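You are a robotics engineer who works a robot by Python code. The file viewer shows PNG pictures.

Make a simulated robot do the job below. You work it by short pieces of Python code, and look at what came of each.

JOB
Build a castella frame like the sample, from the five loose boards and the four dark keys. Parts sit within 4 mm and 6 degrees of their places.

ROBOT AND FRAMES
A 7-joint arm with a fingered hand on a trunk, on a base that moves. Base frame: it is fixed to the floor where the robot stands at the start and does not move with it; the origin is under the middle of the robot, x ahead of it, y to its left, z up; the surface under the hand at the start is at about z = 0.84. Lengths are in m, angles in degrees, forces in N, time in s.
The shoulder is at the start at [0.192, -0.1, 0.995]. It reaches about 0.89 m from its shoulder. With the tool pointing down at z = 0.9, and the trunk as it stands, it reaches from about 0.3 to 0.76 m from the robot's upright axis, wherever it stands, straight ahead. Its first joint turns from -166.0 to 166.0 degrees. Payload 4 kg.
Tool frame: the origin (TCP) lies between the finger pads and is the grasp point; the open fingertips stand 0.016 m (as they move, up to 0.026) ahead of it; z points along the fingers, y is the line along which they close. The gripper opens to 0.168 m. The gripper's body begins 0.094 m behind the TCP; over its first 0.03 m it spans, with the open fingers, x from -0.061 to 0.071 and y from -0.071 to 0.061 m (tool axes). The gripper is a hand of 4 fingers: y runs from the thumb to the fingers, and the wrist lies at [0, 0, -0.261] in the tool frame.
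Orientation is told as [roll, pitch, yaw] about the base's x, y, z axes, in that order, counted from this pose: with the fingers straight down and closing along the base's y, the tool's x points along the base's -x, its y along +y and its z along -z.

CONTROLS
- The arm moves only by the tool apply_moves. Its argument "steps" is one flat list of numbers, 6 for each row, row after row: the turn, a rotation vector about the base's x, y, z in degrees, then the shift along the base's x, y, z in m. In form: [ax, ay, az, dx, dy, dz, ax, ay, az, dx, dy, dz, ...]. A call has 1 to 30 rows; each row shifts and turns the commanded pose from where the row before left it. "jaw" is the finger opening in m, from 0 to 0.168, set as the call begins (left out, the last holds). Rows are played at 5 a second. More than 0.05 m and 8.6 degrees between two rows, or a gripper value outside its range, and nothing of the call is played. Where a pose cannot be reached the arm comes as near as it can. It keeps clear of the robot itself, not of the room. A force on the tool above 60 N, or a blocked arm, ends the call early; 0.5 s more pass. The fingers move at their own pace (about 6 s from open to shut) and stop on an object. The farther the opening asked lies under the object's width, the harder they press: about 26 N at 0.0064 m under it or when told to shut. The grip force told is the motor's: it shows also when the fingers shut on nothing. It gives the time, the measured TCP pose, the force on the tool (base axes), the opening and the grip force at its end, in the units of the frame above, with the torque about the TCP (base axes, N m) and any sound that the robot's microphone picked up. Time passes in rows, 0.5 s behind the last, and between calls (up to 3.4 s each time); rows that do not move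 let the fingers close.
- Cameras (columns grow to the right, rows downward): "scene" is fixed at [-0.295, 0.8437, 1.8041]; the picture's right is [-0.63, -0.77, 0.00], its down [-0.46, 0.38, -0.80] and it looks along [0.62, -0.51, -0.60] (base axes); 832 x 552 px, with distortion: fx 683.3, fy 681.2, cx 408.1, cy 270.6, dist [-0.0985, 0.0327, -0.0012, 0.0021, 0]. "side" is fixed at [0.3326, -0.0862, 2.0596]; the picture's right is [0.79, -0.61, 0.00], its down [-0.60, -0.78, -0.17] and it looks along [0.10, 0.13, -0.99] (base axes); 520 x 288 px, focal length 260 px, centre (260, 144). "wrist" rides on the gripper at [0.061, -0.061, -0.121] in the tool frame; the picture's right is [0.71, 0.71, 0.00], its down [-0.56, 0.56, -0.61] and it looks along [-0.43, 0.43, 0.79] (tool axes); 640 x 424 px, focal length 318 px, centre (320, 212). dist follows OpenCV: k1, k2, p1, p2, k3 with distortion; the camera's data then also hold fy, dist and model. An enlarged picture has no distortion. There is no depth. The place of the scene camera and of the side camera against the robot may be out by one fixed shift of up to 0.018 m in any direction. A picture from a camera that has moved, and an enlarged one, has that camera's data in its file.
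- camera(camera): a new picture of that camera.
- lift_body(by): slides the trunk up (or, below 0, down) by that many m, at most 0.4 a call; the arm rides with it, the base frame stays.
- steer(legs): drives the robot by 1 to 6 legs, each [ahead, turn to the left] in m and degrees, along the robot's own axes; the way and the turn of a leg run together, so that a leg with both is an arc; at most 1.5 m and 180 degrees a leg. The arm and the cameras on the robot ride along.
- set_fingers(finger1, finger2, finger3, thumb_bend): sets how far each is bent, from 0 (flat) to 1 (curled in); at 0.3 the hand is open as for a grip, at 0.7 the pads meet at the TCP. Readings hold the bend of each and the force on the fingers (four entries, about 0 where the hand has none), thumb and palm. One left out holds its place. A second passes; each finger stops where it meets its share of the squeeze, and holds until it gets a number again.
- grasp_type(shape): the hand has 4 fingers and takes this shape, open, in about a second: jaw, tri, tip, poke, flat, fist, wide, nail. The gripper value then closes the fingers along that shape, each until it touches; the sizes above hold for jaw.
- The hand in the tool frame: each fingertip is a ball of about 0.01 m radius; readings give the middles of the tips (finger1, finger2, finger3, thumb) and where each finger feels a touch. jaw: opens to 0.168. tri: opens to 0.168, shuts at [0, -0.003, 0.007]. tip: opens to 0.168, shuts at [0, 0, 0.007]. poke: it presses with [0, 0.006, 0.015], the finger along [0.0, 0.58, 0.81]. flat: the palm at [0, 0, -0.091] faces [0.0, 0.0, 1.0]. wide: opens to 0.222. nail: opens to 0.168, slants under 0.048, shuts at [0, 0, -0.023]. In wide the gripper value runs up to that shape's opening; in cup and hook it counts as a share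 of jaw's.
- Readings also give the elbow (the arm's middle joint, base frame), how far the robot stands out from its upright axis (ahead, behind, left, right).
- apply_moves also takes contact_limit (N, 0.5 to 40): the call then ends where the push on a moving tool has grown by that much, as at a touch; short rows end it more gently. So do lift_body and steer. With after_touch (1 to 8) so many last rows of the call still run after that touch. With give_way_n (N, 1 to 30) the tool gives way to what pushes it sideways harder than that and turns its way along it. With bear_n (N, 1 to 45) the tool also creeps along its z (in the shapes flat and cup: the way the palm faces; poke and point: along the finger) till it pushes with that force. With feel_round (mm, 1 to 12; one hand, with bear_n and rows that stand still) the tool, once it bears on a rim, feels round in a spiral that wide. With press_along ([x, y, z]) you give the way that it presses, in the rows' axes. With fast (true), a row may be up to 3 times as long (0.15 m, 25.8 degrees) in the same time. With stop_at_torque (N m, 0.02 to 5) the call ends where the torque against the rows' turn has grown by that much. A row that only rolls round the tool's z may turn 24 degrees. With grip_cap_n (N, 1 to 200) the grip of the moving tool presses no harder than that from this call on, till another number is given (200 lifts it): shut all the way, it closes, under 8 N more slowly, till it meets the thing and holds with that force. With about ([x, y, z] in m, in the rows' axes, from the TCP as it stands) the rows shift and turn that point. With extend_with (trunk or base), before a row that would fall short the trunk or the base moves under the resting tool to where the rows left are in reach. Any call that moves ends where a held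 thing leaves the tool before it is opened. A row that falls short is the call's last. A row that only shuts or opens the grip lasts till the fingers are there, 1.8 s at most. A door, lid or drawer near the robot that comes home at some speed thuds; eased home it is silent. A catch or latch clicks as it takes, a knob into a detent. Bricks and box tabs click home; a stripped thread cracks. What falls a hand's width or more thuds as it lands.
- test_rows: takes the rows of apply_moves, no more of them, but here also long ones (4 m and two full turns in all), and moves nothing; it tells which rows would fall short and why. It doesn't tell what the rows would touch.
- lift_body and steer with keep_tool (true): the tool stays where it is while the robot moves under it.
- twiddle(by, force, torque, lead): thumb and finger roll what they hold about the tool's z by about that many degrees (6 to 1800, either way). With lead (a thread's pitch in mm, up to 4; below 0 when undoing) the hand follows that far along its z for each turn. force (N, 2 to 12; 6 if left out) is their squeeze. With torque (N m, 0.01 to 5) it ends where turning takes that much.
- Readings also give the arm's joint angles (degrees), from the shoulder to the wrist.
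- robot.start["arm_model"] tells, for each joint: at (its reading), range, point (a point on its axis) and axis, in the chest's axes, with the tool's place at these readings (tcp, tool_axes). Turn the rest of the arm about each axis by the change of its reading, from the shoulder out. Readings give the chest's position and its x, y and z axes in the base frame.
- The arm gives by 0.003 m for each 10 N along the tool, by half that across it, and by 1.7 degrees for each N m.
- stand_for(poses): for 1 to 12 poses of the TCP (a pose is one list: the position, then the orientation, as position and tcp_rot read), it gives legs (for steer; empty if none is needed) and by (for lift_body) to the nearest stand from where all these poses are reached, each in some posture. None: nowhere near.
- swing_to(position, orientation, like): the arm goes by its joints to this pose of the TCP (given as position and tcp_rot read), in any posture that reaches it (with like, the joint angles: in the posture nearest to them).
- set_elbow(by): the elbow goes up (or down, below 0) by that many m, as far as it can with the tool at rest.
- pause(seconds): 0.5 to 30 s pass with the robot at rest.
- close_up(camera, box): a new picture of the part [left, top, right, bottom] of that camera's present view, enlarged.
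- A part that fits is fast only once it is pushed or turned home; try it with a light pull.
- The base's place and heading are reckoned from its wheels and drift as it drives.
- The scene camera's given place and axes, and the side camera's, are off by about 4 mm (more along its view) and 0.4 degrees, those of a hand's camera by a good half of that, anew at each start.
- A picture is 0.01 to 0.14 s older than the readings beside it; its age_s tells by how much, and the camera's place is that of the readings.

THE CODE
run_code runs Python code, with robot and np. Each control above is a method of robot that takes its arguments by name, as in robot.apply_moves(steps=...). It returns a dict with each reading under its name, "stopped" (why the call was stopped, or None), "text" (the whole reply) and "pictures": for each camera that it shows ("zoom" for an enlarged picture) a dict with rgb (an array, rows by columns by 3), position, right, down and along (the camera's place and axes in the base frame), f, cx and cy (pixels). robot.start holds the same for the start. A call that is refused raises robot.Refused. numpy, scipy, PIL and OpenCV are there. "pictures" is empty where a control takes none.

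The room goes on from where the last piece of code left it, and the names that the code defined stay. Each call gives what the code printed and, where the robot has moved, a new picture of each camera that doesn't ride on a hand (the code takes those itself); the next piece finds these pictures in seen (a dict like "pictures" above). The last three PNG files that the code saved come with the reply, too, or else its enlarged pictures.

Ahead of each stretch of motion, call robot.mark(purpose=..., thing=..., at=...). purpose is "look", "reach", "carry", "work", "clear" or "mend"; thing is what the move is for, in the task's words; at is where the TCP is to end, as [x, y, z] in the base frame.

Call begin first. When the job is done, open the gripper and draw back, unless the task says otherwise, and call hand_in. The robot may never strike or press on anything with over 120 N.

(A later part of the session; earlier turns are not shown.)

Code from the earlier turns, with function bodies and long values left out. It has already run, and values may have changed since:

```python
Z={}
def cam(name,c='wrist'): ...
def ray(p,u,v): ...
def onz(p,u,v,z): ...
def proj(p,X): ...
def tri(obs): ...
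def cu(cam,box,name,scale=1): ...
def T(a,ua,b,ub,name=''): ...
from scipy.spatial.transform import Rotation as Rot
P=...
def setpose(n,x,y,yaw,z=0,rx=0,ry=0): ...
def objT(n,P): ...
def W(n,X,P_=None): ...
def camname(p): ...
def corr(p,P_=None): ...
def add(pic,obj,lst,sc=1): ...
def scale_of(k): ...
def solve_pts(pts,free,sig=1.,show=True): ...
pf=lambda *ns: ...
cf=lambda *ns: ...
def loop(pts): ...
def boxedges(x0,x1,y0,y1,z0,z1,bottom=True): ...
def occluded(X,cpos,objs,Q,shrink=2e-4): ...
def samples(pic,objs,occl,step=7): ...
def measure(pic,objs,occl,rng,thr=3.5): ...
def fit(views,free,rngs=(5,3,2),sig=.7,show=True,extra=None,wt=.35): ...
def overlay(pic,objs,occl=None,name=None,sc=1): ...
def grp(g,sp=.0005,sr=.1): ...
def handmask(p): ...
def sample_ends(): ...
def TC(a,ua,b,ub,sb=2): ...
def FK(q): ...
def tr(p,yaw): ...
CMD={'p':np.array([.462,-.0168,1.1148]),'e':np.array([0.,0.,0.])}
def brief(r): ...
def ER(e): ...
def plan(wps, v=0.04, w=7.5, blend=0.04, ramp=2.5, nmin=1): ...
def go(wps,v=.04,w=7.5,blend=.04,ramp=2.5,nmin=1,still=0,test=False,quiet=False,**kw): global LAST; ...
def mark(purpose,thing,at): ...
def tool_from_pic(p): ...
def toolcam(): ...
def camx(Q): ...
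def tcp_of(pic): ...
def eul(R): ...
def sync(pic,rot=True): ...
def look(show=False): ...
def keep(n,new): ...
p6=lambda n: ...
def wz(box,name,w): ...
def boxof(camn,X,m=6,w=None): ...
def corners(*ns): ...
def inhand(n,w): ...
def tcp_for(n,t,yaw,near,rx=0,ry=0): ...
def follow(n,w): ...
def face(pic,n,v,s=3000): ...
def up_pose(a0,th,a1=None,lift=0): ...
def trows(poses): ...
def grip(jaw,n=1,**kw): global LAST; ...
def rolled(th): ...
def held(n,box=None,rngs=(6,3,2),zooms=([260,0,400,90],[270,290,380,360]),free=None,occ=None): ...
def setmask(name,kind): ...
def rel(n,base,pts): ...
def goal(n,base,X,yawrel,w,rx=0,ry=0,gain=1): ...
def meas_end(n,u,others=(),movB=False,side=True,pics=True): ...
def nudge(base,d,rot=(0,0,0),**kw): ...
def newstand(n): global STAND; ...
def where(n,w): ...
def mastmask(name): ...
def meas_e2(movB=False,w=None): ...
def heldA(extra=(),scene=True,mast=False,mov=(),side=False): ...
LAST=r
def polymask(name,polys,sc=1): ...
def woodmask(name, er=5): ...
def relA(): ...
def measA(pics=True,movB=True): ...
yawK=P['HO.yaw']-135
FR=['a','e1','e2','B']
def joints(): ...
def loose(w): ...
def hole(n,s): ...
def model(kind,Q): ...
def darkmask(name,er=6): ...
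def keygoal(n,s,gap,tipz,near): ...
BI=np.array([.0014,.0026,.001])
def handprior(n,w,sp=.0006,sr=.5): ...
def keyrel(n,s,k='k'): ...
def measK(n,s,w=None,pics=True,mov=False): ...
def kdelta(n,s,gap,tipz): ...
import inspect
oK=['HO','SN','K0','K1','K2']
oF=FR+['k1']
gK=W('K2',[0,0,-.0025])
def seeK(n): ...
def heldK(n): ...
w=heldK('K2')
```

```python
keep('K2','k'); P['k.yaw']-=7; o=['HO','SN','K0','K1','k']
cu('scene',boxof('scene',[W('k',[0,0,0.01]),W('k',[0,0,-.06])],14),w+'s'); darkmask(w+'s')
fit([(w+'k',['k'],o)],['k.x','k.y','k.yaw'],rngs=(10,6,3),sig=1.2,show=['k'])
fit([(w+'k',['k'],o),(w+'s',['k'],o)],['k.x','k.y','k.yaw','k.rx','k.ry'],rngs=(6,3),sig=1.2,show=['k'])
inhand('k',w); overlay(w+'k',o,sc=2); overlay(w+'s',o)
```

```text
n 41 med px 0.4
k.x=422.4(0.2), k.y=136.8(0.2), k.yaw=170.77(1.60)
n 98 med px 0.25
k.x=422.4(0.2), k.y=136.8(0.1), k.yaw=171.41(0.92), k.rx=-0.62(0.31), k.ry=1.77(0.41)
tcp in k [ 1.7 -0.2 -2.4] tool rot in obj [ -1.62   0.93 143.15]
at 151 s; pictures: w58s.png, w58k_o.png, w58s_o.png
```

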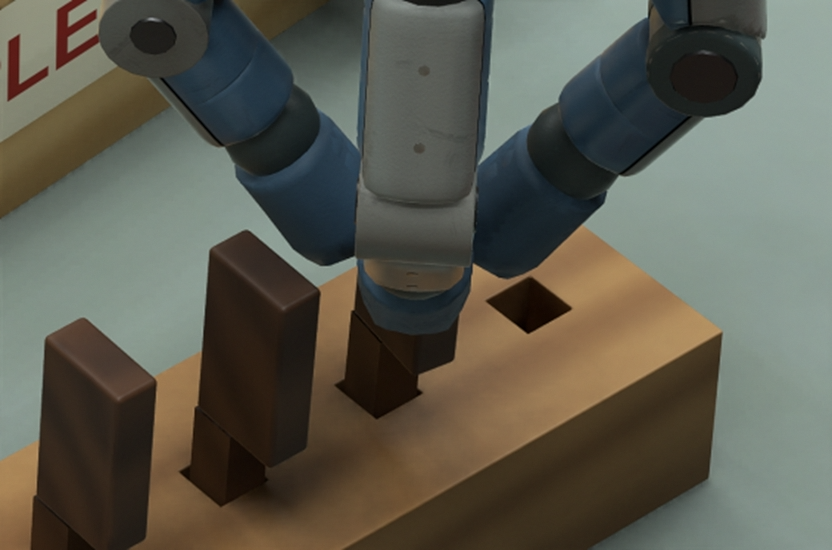

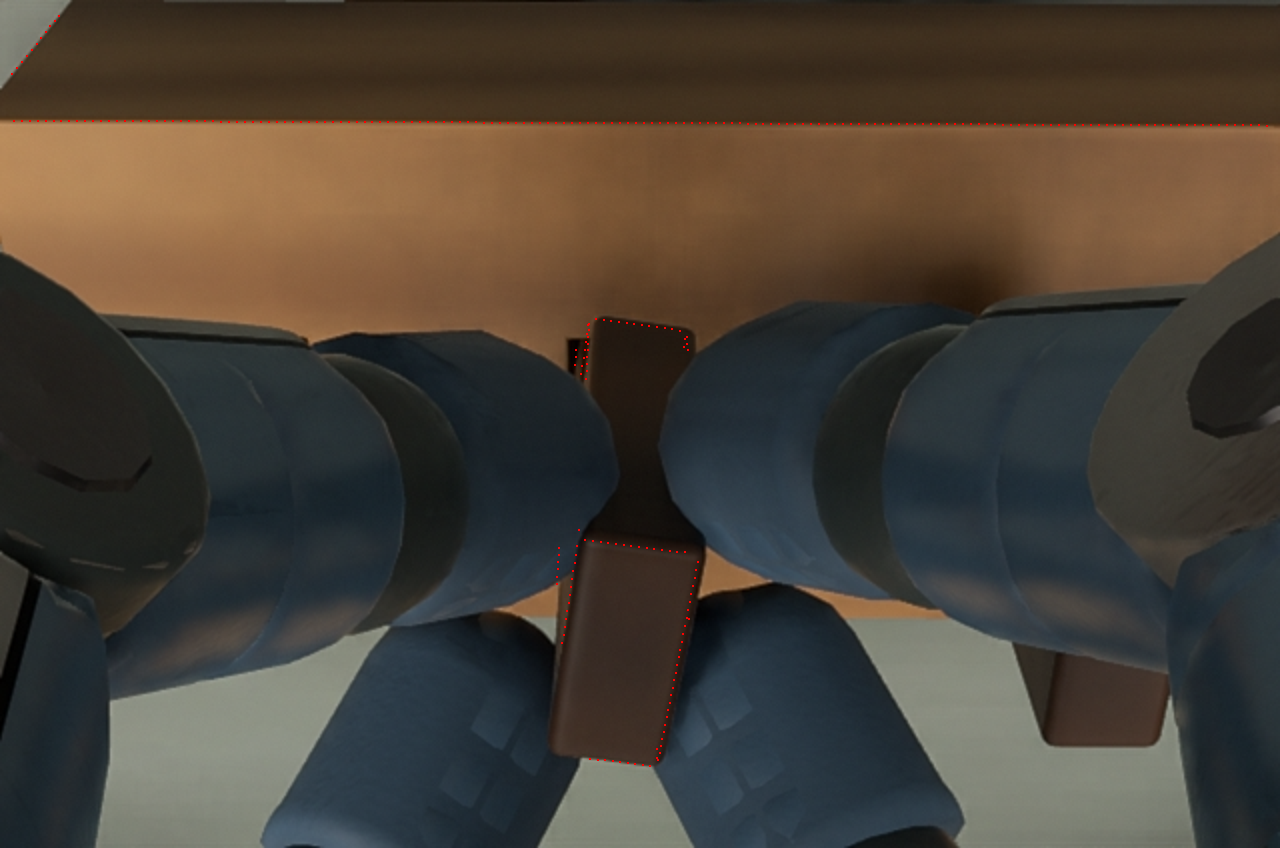

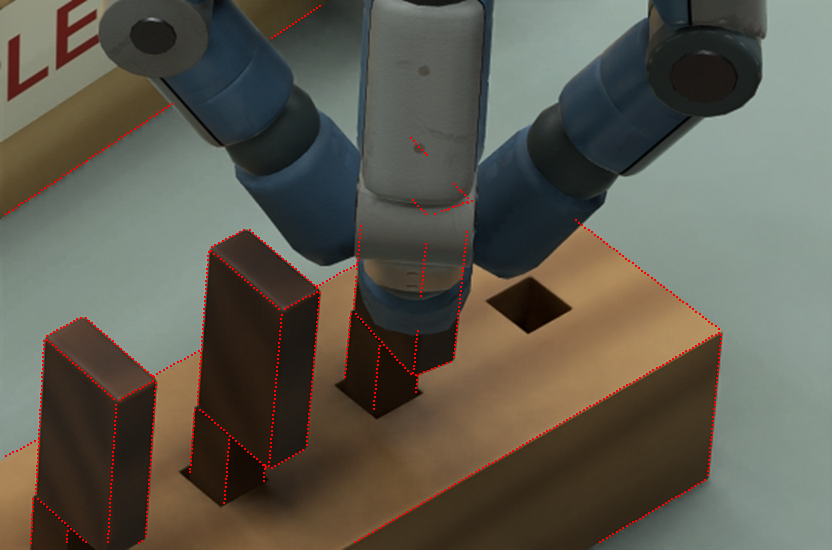

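```python
pg,eg=keygoal('e2',-1,.0007,.0074,-45)
mark('carry','second dark key',pg)
r=go([(CMD['p']+[0,0,.105],CMD['e'])],v=.016,ramp=4)
def airK():
    w=look(); follow('k',w); o=[x for x in oK]+['k']
    wz([200,50,500,250],w+'j',w); wz([255,85,395,235],w+'k',w)
    for k in('','j','k'): setmask(w+k,'key')
    cu('scene',boxof('scene',[W('k',[0,0,0.0]),W('k',[0,0,-.1])],10),w+'s'); darkmask(w+'s')
    fit([(w,o[:-1],o),(w+'j',o[:-1],o)],loose(w),rngs=(6,3),sig=1.2,show=False); follow('k',w)
    fit([(w,o[:-1],o),(w+'j',o[:-1],o),(w+'k',['k'],o),(w+'s',['k'],o)],loose(w)+p6('k'),rngs=(8,5,3),sig=1.2,show=['k'],extra=handprior('k',w,.001,1.5))
    inhand('k',w); overlay(w+'k',o,sc=2); overlay(w+'s',o); return w
oK=['HO','SN','K0','K1']
w=airK()
```

```text
t 153.3 stop None pos [0.421, 0.1354, 1.0429] rot [0.0, -0.1, -45.4] F [0.8, 0.3, -0.1] T [-0.01, 0.0, 0.01] gap 0.0137 grip 8.0
  cmd [0.4226 0.1382 1.0436] [  0.       0.     -45.5921] q [25.0, -59.9, -13.5, 123.1, 0.6, 70.4, -10.3] base [0.0014, 0.0568, -0.1] chest [-0.0, 0.0616, 1.1035]
  tips [[0.0178, -0.0003, 0.0067], [0.0006, 0.0151, 0.0066], [-0.0175, -0.0002, 0.0063], [0.0003, -0.015, 0.0059]] ff [8.5, 6.6, 8.0, 0.1, 7.1, 0.0]
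   {'touch': [[0.0115, -0.0022, 0.0069], [-0.004, 0.0103, 0.0074], [-0.0116, 0.0029, 0.0071], [0.0038, -0.0086, 0.0063]], "joints allow a turn about the tool's z of": [210.0, -160.0]}
w59 tcp [0.4202 0.135  1.0423] [ -0.03  -0.05 -45.58] minus cmd [-2.4 -3.2 -1.3]
n 569 med px 0.25
k.x=422.3(0.3), k.y=135.2(0.3), k.z=206.0(0.4), k.yaw=171.06(0.65), k.rx=-1.20(0.21), k.ry=1.14(0.23)
tcp in k [ 1.5 -0.2 -2.7] tool rot in obj [ -1.65   0.11 143.44]
at 153 s; pictures: scene, side, w59s.png, w59k_o.png, w59s_o.png
```

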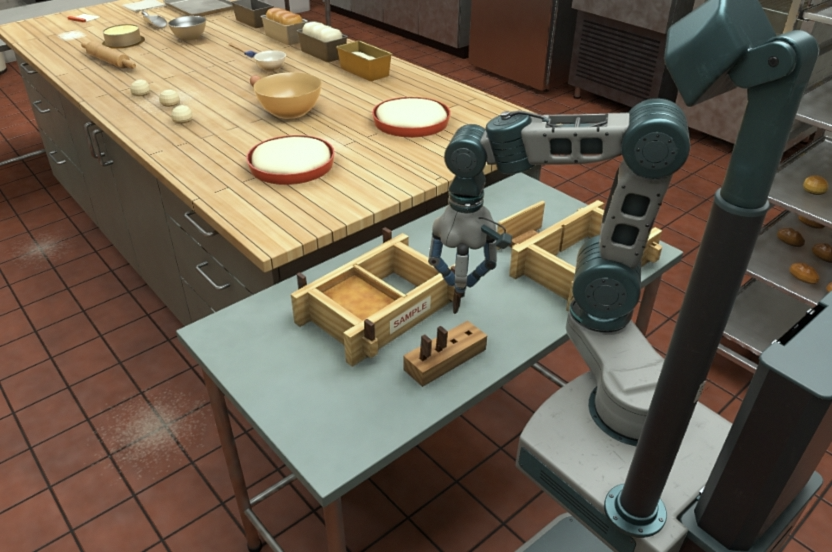

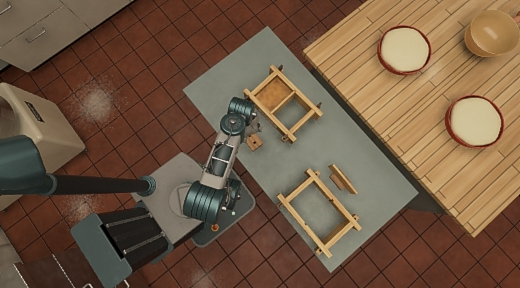

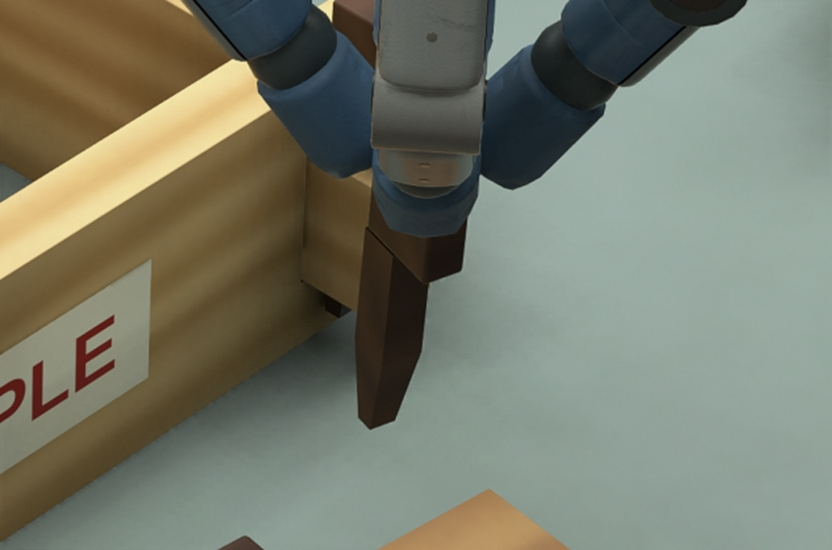

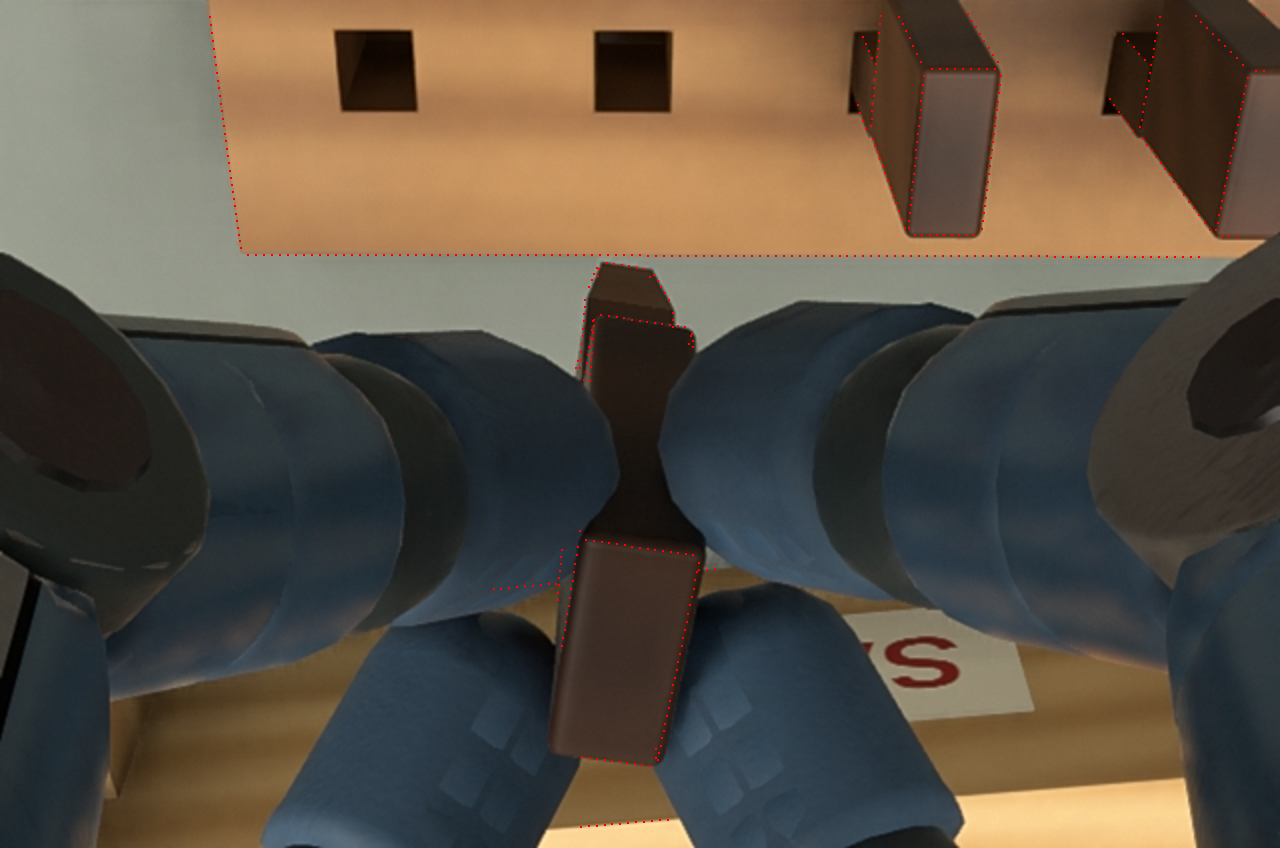

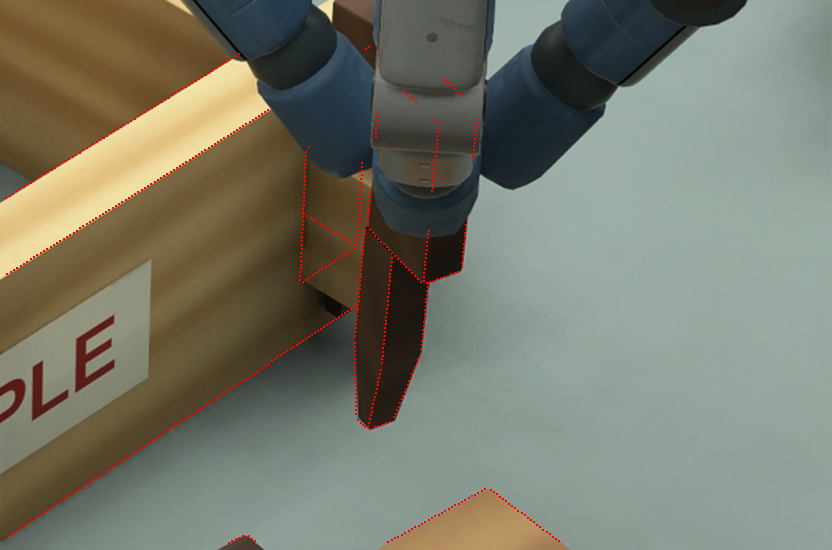

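```python
ph,eh=keygoal('e2',-1,.005,.072,-35); ph=ph+BI; print(ph,eh)
wps=[(np.r_[ph[:2],1.055]+[-.002,0,0],eh),(ph,eh)]
X=go(wps,v=.032,ramp=4,blend=.03,test=True)
print(np.round(X[-8:],4))
trows([(ph,eh),keygoal('e2',-1,.0007,.005,-35)])
```

```text
[ 0.3544 -0.4442  1.0044] [ -1.6532   0.1089 -34.0036]
23 rows: every row is in reach
fingertips at the last pose, as now bent (base frame): [[0.338, -0.437, 0.997], [0.361, -0.435, 0.997], [0.367, -0.457, 0.998], [0.344, -0.46, 0.999]]
[[  0.3682  -0.3131   1.0524  -1.281    0.0844 -36.6129]
 [  0.3645  -0.3442   1.053   -1.3694   0.0902 -35.9928]
 [  0.3607  -0.3754   1.0537  -1.4579   0.096  -35.3727]
 [  0.357   -0.4066   1.0543  -1.5463   0.1018 -34.7526]
 [  0.3536  -0.4365   1.0488  -1.6312   0.1074 -34.1579]
 [  0.3535  -0.4442   1.0276  -1.6532   0.1089 -34.0036]
 [  0.3541  -0.4442   1.0121  -1.6532   0.1089 -34.0036]
 [  0.3544  -0.4442   1.0044  -1.6532   0.1089 -34.0036]]
at 153 s; pictures: scene, side
```

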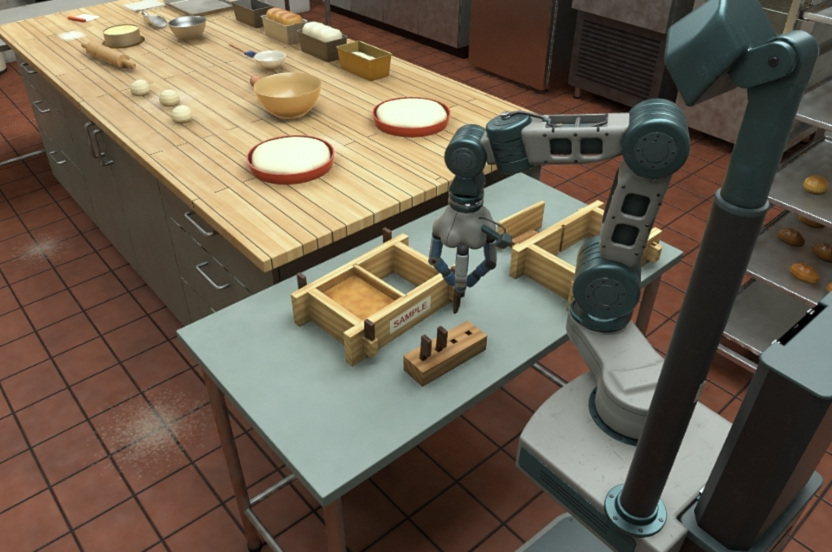

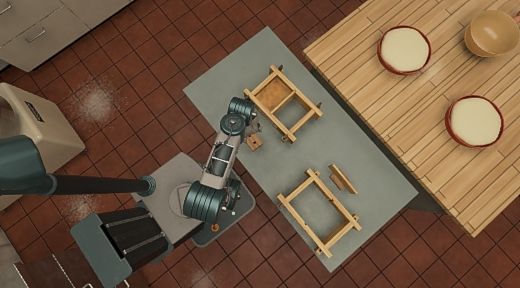

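```python
ph,eh=keygoal('e2',-1,.003,.086,-35); ph=ph+BI
print(trows([(ph,eh),keygoal('e2',-1,.0007,.005,-35)]))
r=go([(np.array([ph[0],ph[1]+.025,1.053]),eh),(ph,eh)],v=.032,ramp=5,blend=.04)
w=measK('e2',-1)
```

```text
every row is in reach
t 158.4 stop None pos [0.3558, -0.4462, 1.0178] rot [-1.8, -0.2, -34.1] F [0.2, 0.4, 0.8] T [0.02, 0.04, 0.0] gap 0.0143 grip 8.3
  cmd [ 0.3564 -0.4441  1.0184] [ -1.6532   0.1089 -34.0036] q [75.7, -24.1, 24.9, 81.6, 5.7, 72.8, -113.1] base [0.0014, 0.0568, -0.1] chest [0.0002, 0.0614, 1.1035]
  tips [[0.0178, -0.0003, 0.0067], [0.0001, 0.0157, 0.0054], [-0.0182, 0.0, 0.0053], [0.0003, -0.015, 0.0059]] ff [8.2, 6.8, 8.8, 0.0, 6.4, 0.0]
   {'touch': [[0.0109, -0.0017, 0.0062], [-0.0049, 0.0094, 0.0069], [-0.0116, 0.0026, 0.0056], [0.0038, -0.0099, 0.0054]], "joints allow a turn about the tool's z of": [300.0, -60.0]}
w60 tcp [ 0.3543 -0.448   1.017 ] [ -1.81  -0.01 -34.17] minus cmd [-2.2 -3.8 -1.5]
n 967 med px 0.18
g60.x=0.5(0.3), g60.y=-0.0(0.4), g60.z=0.4(0.4), g60.rx=-0.06(0.09), g60.ry=-0.06(0.07), g60.rz=-0.01(0.06)
tcp in k [ 1.4 -0.1 -2.9] tool rot in obj [ -1.76   0.74 143.38]
tcp-cmd [-1.6 -4.  -1. ]
gap/side/z at tip, knee, head: [[2.3, 2.2, 86.4], [2.6, 2.0, 108.6], [2.9, 1.7, 139.0]] rot [ 0.54  0.63 -0.11]
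at 158 s; pictures: scene, side, w60s.png, w60k_o.png, w60s_o.png
```

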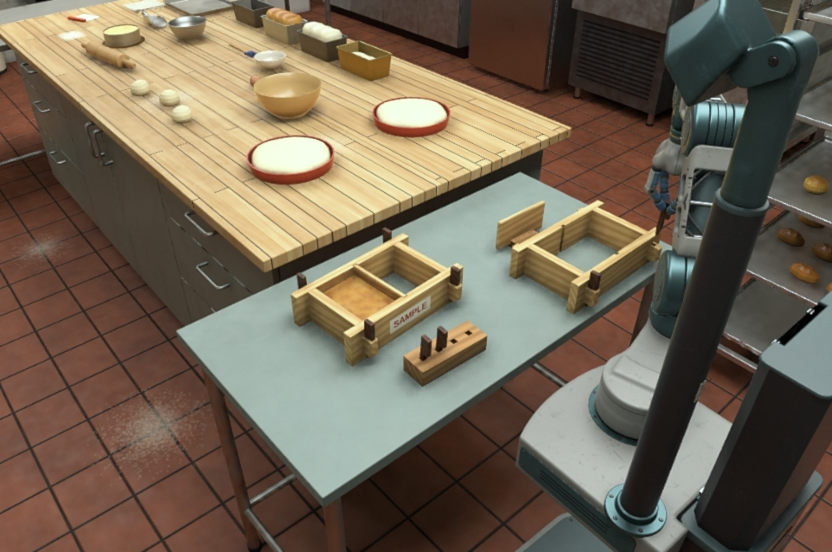

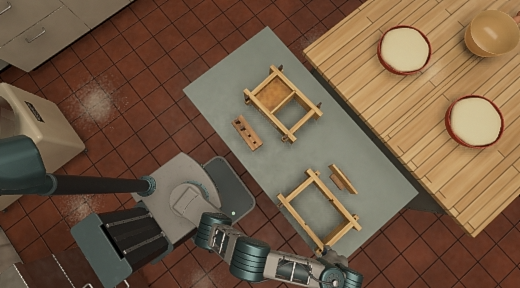

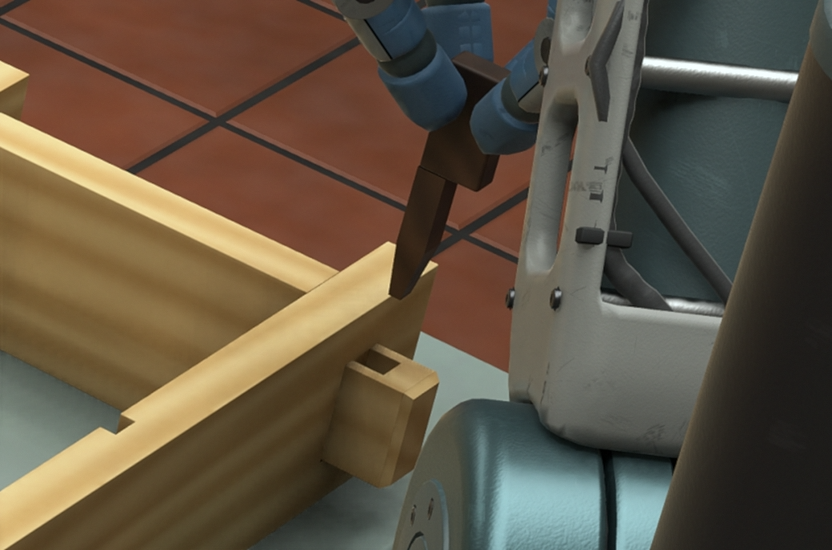

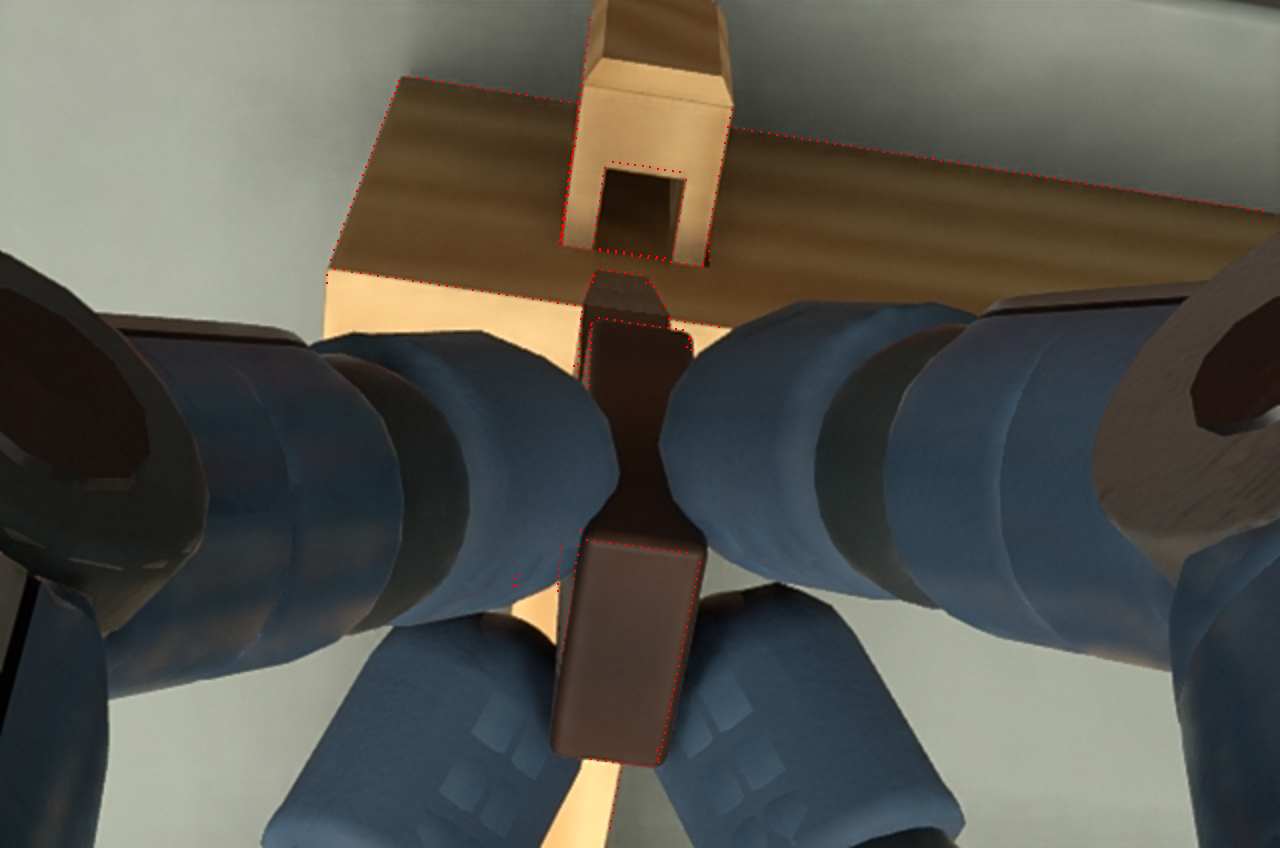

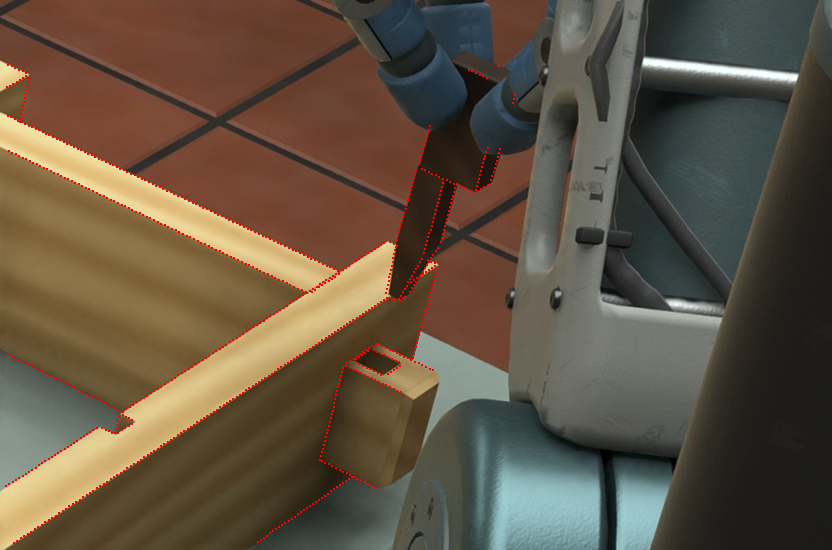

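```python
oF=FR+['k','k1']
joints()
cu('scene',boxof('scene',corners('a','B'),6),'f60'); woodmask('f60')
cu('scene',boxof('scene',[W('k1',[0,0,0]),W('e1',[-.1,0,.0])],14),'k1s'); darkmask('k1s')
wz([285,75,365,135],w+'h',w); setmask(w+'h','key')
sv={k:v for k,v in P.items()}
fit([(w,FR,oF),(w+'j',FR,oF),(w+'k',FR+['k'],oF),(w+'h',FR+['k'],oF),(w+'s',FR+['k'],oF),('f60',FR,oF),('k1s',FR+['k1'],oF)],loose(w)+p6('k')+p6('k1')+sum([pf(n) for n in FR],[]),rngs=(7,4,3),sig=1.,extra=handprior('k',w),show=FR+['k1'])
joints(); keyrel('e2',-1); keyrel('e1',-1,'k1'); inhand('k',w)
overlay(w+'h',oF,sc=2); overlay('k1s',oF); overlay('f60',oF)
print({k:round(v*1000,2) for k,v in P.items() if '.' not in k})
```

```text
e1 gap at B 0.1 u 125.2, gap at A -0.3 u -124.9
e2 gap at B 0.4 u -124.8, gap at A -0.8 u 125.4
n 2529 med px 0.15
k1.x=349.5(5.5), k1.y=-195.8(9.0), k1.z=102.6(7.5), k1.yaw=-176.70(1.25), k1.rx=0.54(0.71), k1.ry=-0.93(0.42), a.x=375.9(0.0), a.y=-320.4(0.1), a.yaw=-87.60(0.02), e1.x=455.4(0.3), e1.y=-191.8(0.1), e1.yaw=2.26(0.13), e2.x=465.7(0.1), e2.y=-442.2(0.1), e2.yaw=2.46(0.08), B.x=545.6(0.2), B.y=-313.7(0.3), B.yaw=92.34(0.07)
e1 gap at B 0.1 u 125.4, gap at A -0.2 u -125.3
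e2 gap at B 0.1 u -125.0, gap at A -0.5 u 125.6
gap/side/z at tip, knee, head: [[2.6, 2.3, 86.5], [2.9, 2.0, 108.7], [3.3, 1.7, 139.1]] rot [0.58 0.72 0.04]
gap/side/z at tip, knee, head: [[1.7, 0.6, 7.8], [1.4, 0.4, 29.9], [0.9, 0.1, 60.4]] rot [ 0.54 -0.93  1.04]
tcp in k [ 1.3 -0.1 -3. ] tool rot in obj [ -1.79   0.82 143.35]
{'L': 165.0, 't': 20.0, 'H': 80.0, 'um': 125.0, 'mw': 20.99, 'm0': 19.26, 'm1': 60.78, 'ug': np.float64(0.02), 'gw': 11.29, 'gd': 6.22, 'b': 75.0, 'te': 20.0, 'n0': 20.0, 'n1': 60.0, 'tl': 117.0, 'ch': 3.0, 'uh': 100.42, 'hl': 12.44, 'hw': 11.14, 'dl': 80.8, 'dt': 10.18, 'dH': 80.0, 'zt': 839.45, 'kl': 21.69, 'kw': 9.85, 'kh': 42.0, 'ks': 10.28, 'kd': 52.63, 'dc': 3.0, 'holda': 85.0, 'holdb': 30.0, 'holdc': 40.0, 'standa': 35.0, 'standb': 30.0, 'standc': 20.0, 'sw': 9.96, 'k1': 30.45, 'tw': 6.49, 'ts': 4.59, 'ko': -0.14, 'ti': 0.47}
at 158 s; pictures: w60h_o.png, k1s_o.png, f60_o.png
```

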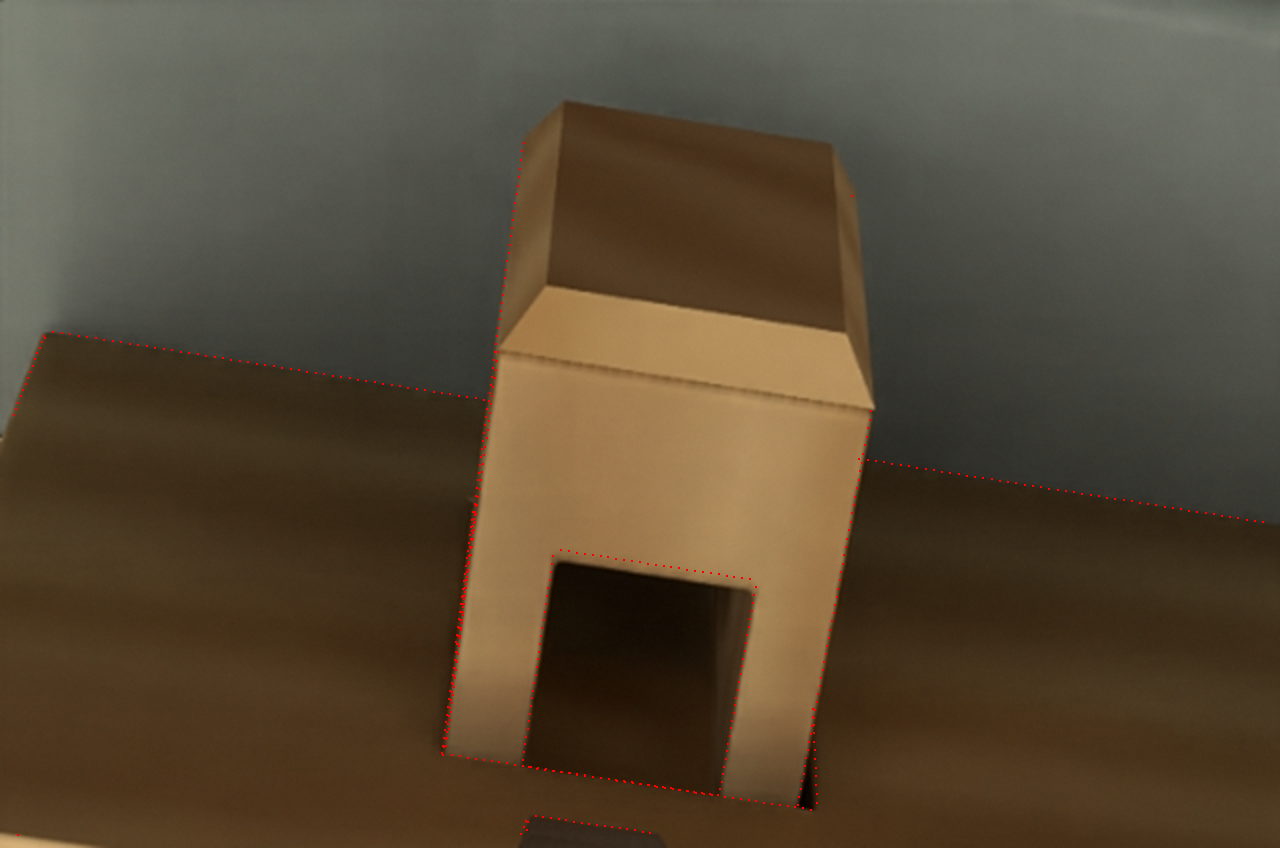

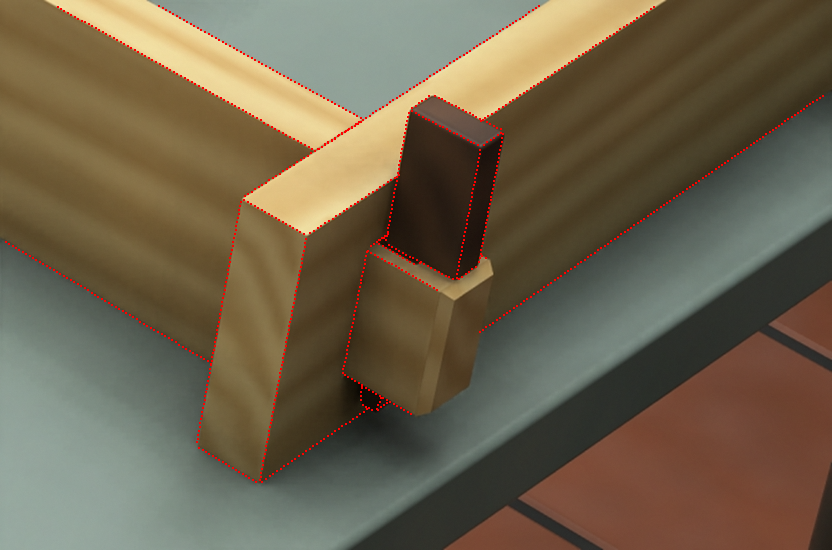

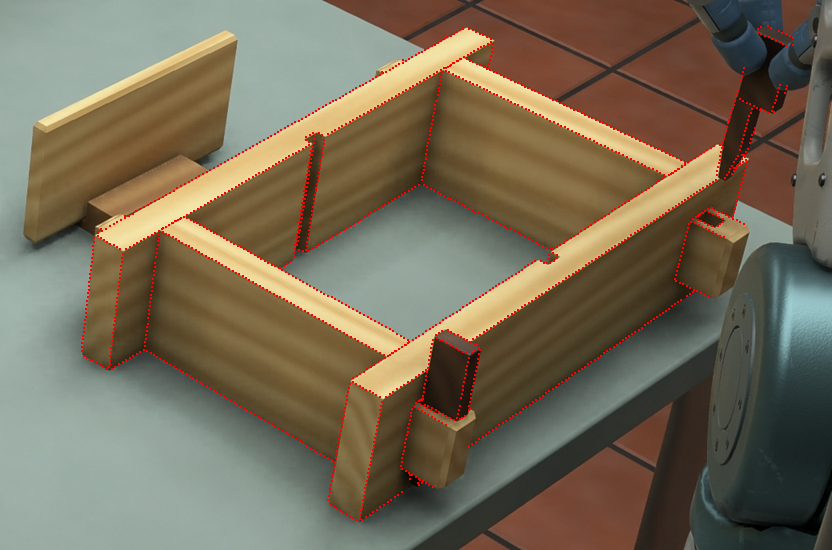

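```python
P['e2.x']+=.0004
def kpose(n,s,gap,tipz,w,cmd=None):
    p0,e0=cmd or (CMD['p'],CMD['e'])
    pg,eg=keygoal(n,s,gap/1000,tipz/1000,e0[2]); a,Rt=tcp_of(w)
    e=(ER(eg)*Rot.from_matrix(Rt).inv()*ER(e0)).as_euler('xyz',degrees=True); e[2]+=360*np.round((e0[2]-e[2])/360)
    return p0+pg-a,e
wps=[kpose('e2',-1,1.8,70,w),kpose('e2',-1,1.1,49,w)]
print(CMD,wps)
r=go(wps,v=.006,ramp=1.5,blend=.006,contact_limit=4)
w=measK('e2',-1)
```

```text
{'p': array([ 0.3564, -0.4441,  1.0184]), 'e': array([ -1.6532,   0.1089, -34.0036])} [(array([ 0.3587, -0.4427,  1.0021]), array([-178.041 ,   -1.0203,  145.6436])), (array([ 0.3594, -0.4427,  0.9811]), array([-178.041 ,   -1.0203,  145.6436]))]
t 163.3 stop None pos [0.3555, -0.4459, 1.0109] rot [-79.7, -0.6, 45.7] F [0.5, -0.2, -0.1] T [0.0, 0.02, -0.01] gap 0.0143 grip 7.5
  cmd [ 0.3594 -0.4427  0.9811] [-178.041    -1.0203  145.6436] q [123.9, -83.0, 28.2, 133.5, 6.5, -61.2, -173.1] base [0.0014, 0.0568, -0.1] chest [-0.0, 0.0615, 1.1037]
  tips [[0.0178, -0.0003, 0.0067], [0.0001, 0.0157, 0.0054], [-0.0182, 0.0, 0.0053], [0.0003, -0.015, 0.0059]] ff [8.4, 6.9, 8.9, 0.0, 6.4, 0.0]
   {'touch': [[0.0107, -0.0019, 0.0055], [-0.0038, 0.0102, 0.0075], [-0.012, 0.0027, 0.0058], [0.0038, -0.0093, 0.0062]], 'out of reach, approached as far as the arm can': 'row 1 (row 1: joint 7 at its end (1 is at the shoulder); short by 0.001 m and 7.0 degrees)', "joints allow a turn about the tool's z of": [360.0, 0.0]}
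w61 tcp [ 0.3552 -0.4451  1.0086] [-79.64  -0.61  45.52] minus cmd [-4.2 -2.5 27.5]
n 457 med px 0.17
g61.x=0.5(0.6), g61.y=-1.3(0.6), g61.z=1.5(0.6), g61.rx=-0.01(0.11), g61.ry=-0.05(0.10), g61.rz=-0.01(0.11)
tcp in k [ 1.4 -0.  -3. ] tool rot in obj [ -1.62   1.   143.32]
tcp-cmd [-3.7 -3.8 29.2]
gap/side/z at tip, knee, head: [[-53.1, 55.8, 144.9], [-38.0, 40.2, 149.4], [-17.2, 18.9, 155.7]] rot [ 75.4  -34.93  52.68]
at 163 s; pictures: scene, side, w61s.png, w61k_o.png, w61s_o.png
```

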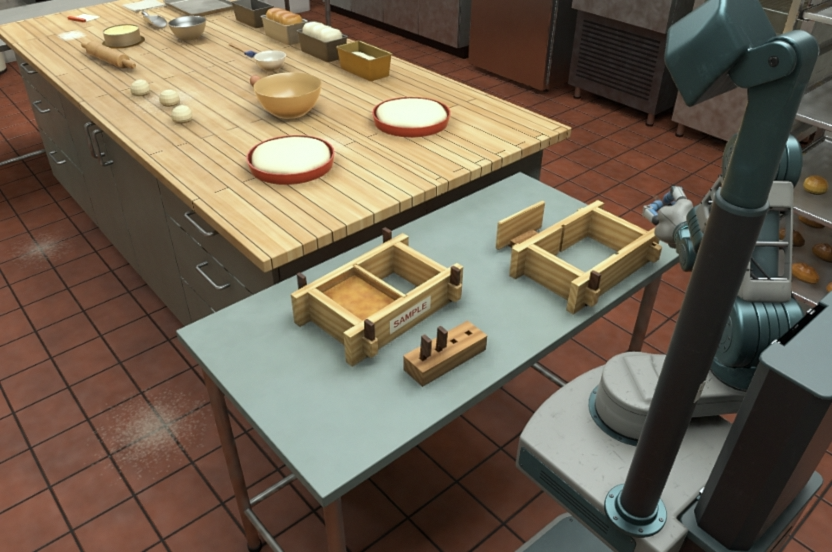

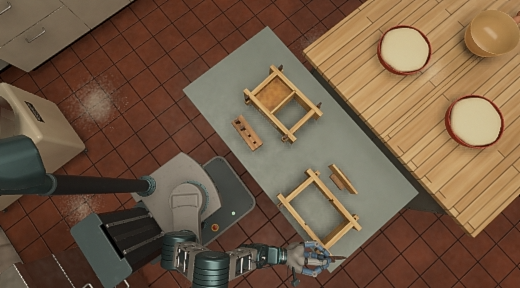

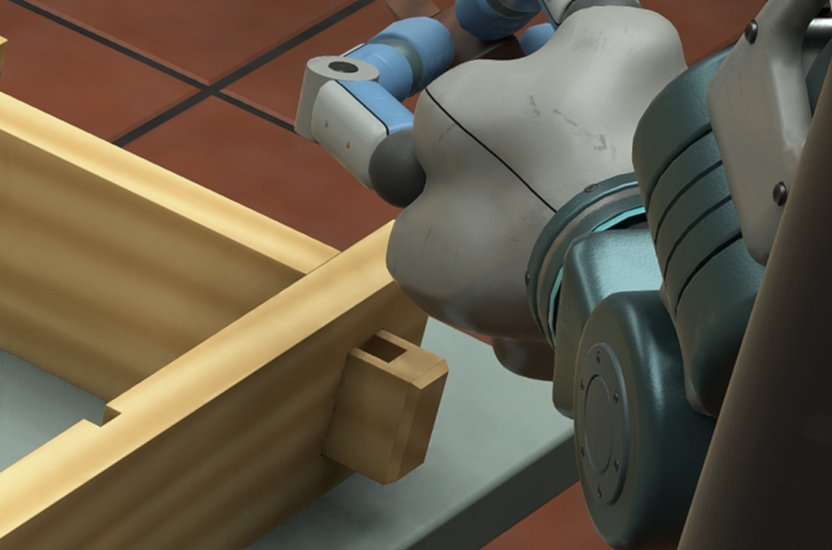

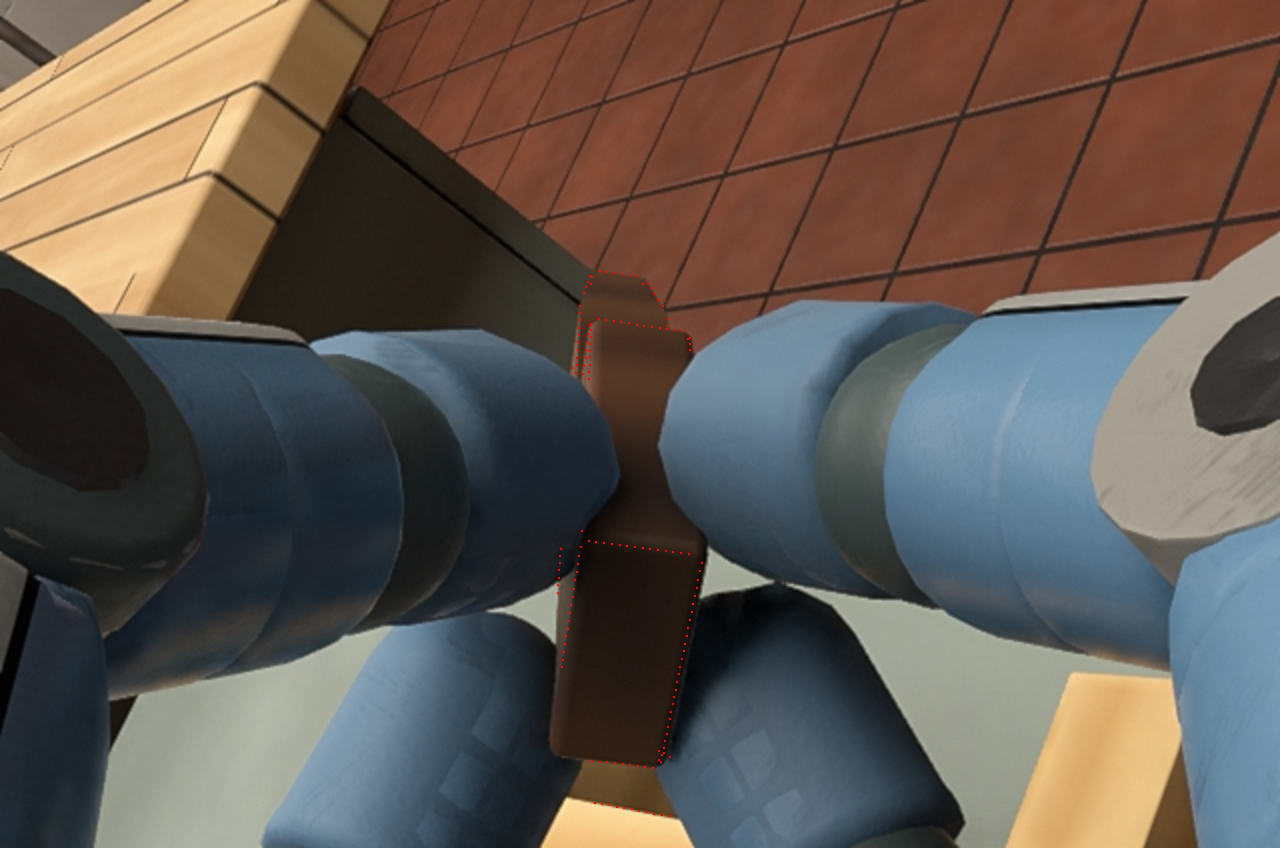

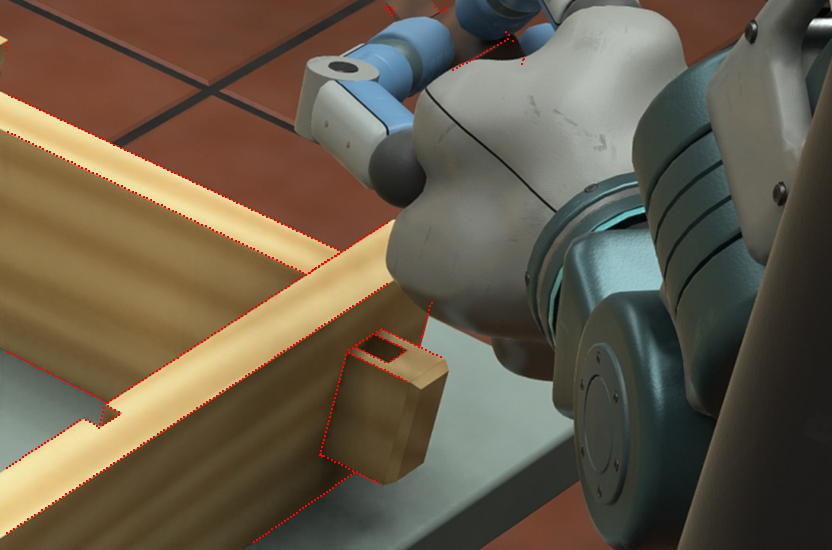

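```python
print(LAST['text']); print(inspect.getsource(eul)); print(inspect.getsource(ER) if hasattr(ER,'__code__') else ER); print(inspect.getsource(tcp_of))
t=robot.test_rows(steps=[0.]*6); print(t['text'])
print({k:v for k,v in t.items() if k not in('text','pictures')})
```

```text
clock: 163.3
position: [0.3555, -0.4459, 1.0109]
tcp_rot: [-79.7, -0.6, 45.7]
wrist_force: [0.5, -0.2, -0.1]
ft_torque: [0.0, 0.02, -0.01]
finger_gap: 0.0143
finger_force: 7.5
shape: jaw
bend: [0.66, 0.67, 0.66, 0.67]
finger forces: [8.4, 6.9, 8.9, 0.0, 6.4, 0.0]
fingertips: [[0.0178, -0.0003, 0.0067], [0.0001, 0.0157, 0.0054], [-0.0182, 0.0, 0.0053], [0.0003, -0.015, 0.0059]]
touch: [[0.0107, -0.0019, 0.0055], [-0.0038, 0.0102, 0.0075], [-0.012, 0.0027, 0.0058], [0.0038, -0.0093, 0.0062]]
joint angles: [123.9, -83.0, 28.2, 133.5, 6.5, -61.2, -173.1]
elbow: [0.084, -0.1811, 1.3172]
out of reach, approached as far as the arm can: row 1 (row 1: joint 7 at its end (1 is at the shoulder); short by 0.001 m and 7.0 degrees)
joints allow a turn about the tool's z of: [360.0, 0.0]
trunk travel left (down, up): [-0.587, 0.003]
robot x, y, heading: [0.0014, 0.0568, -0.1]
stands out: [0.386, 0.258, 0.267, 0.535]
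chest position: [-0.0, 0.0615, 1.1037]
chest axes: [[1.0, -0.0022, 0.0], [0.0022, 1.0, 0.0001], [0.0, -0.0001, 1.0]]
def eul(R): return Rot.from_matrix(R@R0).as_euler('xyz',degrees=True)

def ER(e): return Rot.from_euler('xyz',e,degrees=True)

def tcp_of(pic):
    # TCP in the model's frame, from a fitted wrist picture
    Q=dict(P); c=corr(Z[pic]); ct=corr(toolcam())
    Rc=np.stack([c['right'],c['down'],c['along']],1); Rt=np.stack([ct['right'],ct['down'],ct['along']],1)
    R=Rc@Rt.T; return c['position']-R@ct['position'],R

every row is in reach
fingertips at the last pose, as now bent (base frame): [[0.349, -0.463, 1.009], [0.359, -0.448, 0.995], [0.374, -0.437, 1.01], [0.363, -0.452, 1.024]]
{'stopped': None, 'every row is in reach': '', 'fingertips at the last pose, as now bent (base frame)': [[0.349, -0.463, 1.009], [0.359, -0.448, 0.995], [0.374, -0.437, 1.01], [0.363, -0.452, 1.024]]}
at 163 s; pictures: scene, side
```

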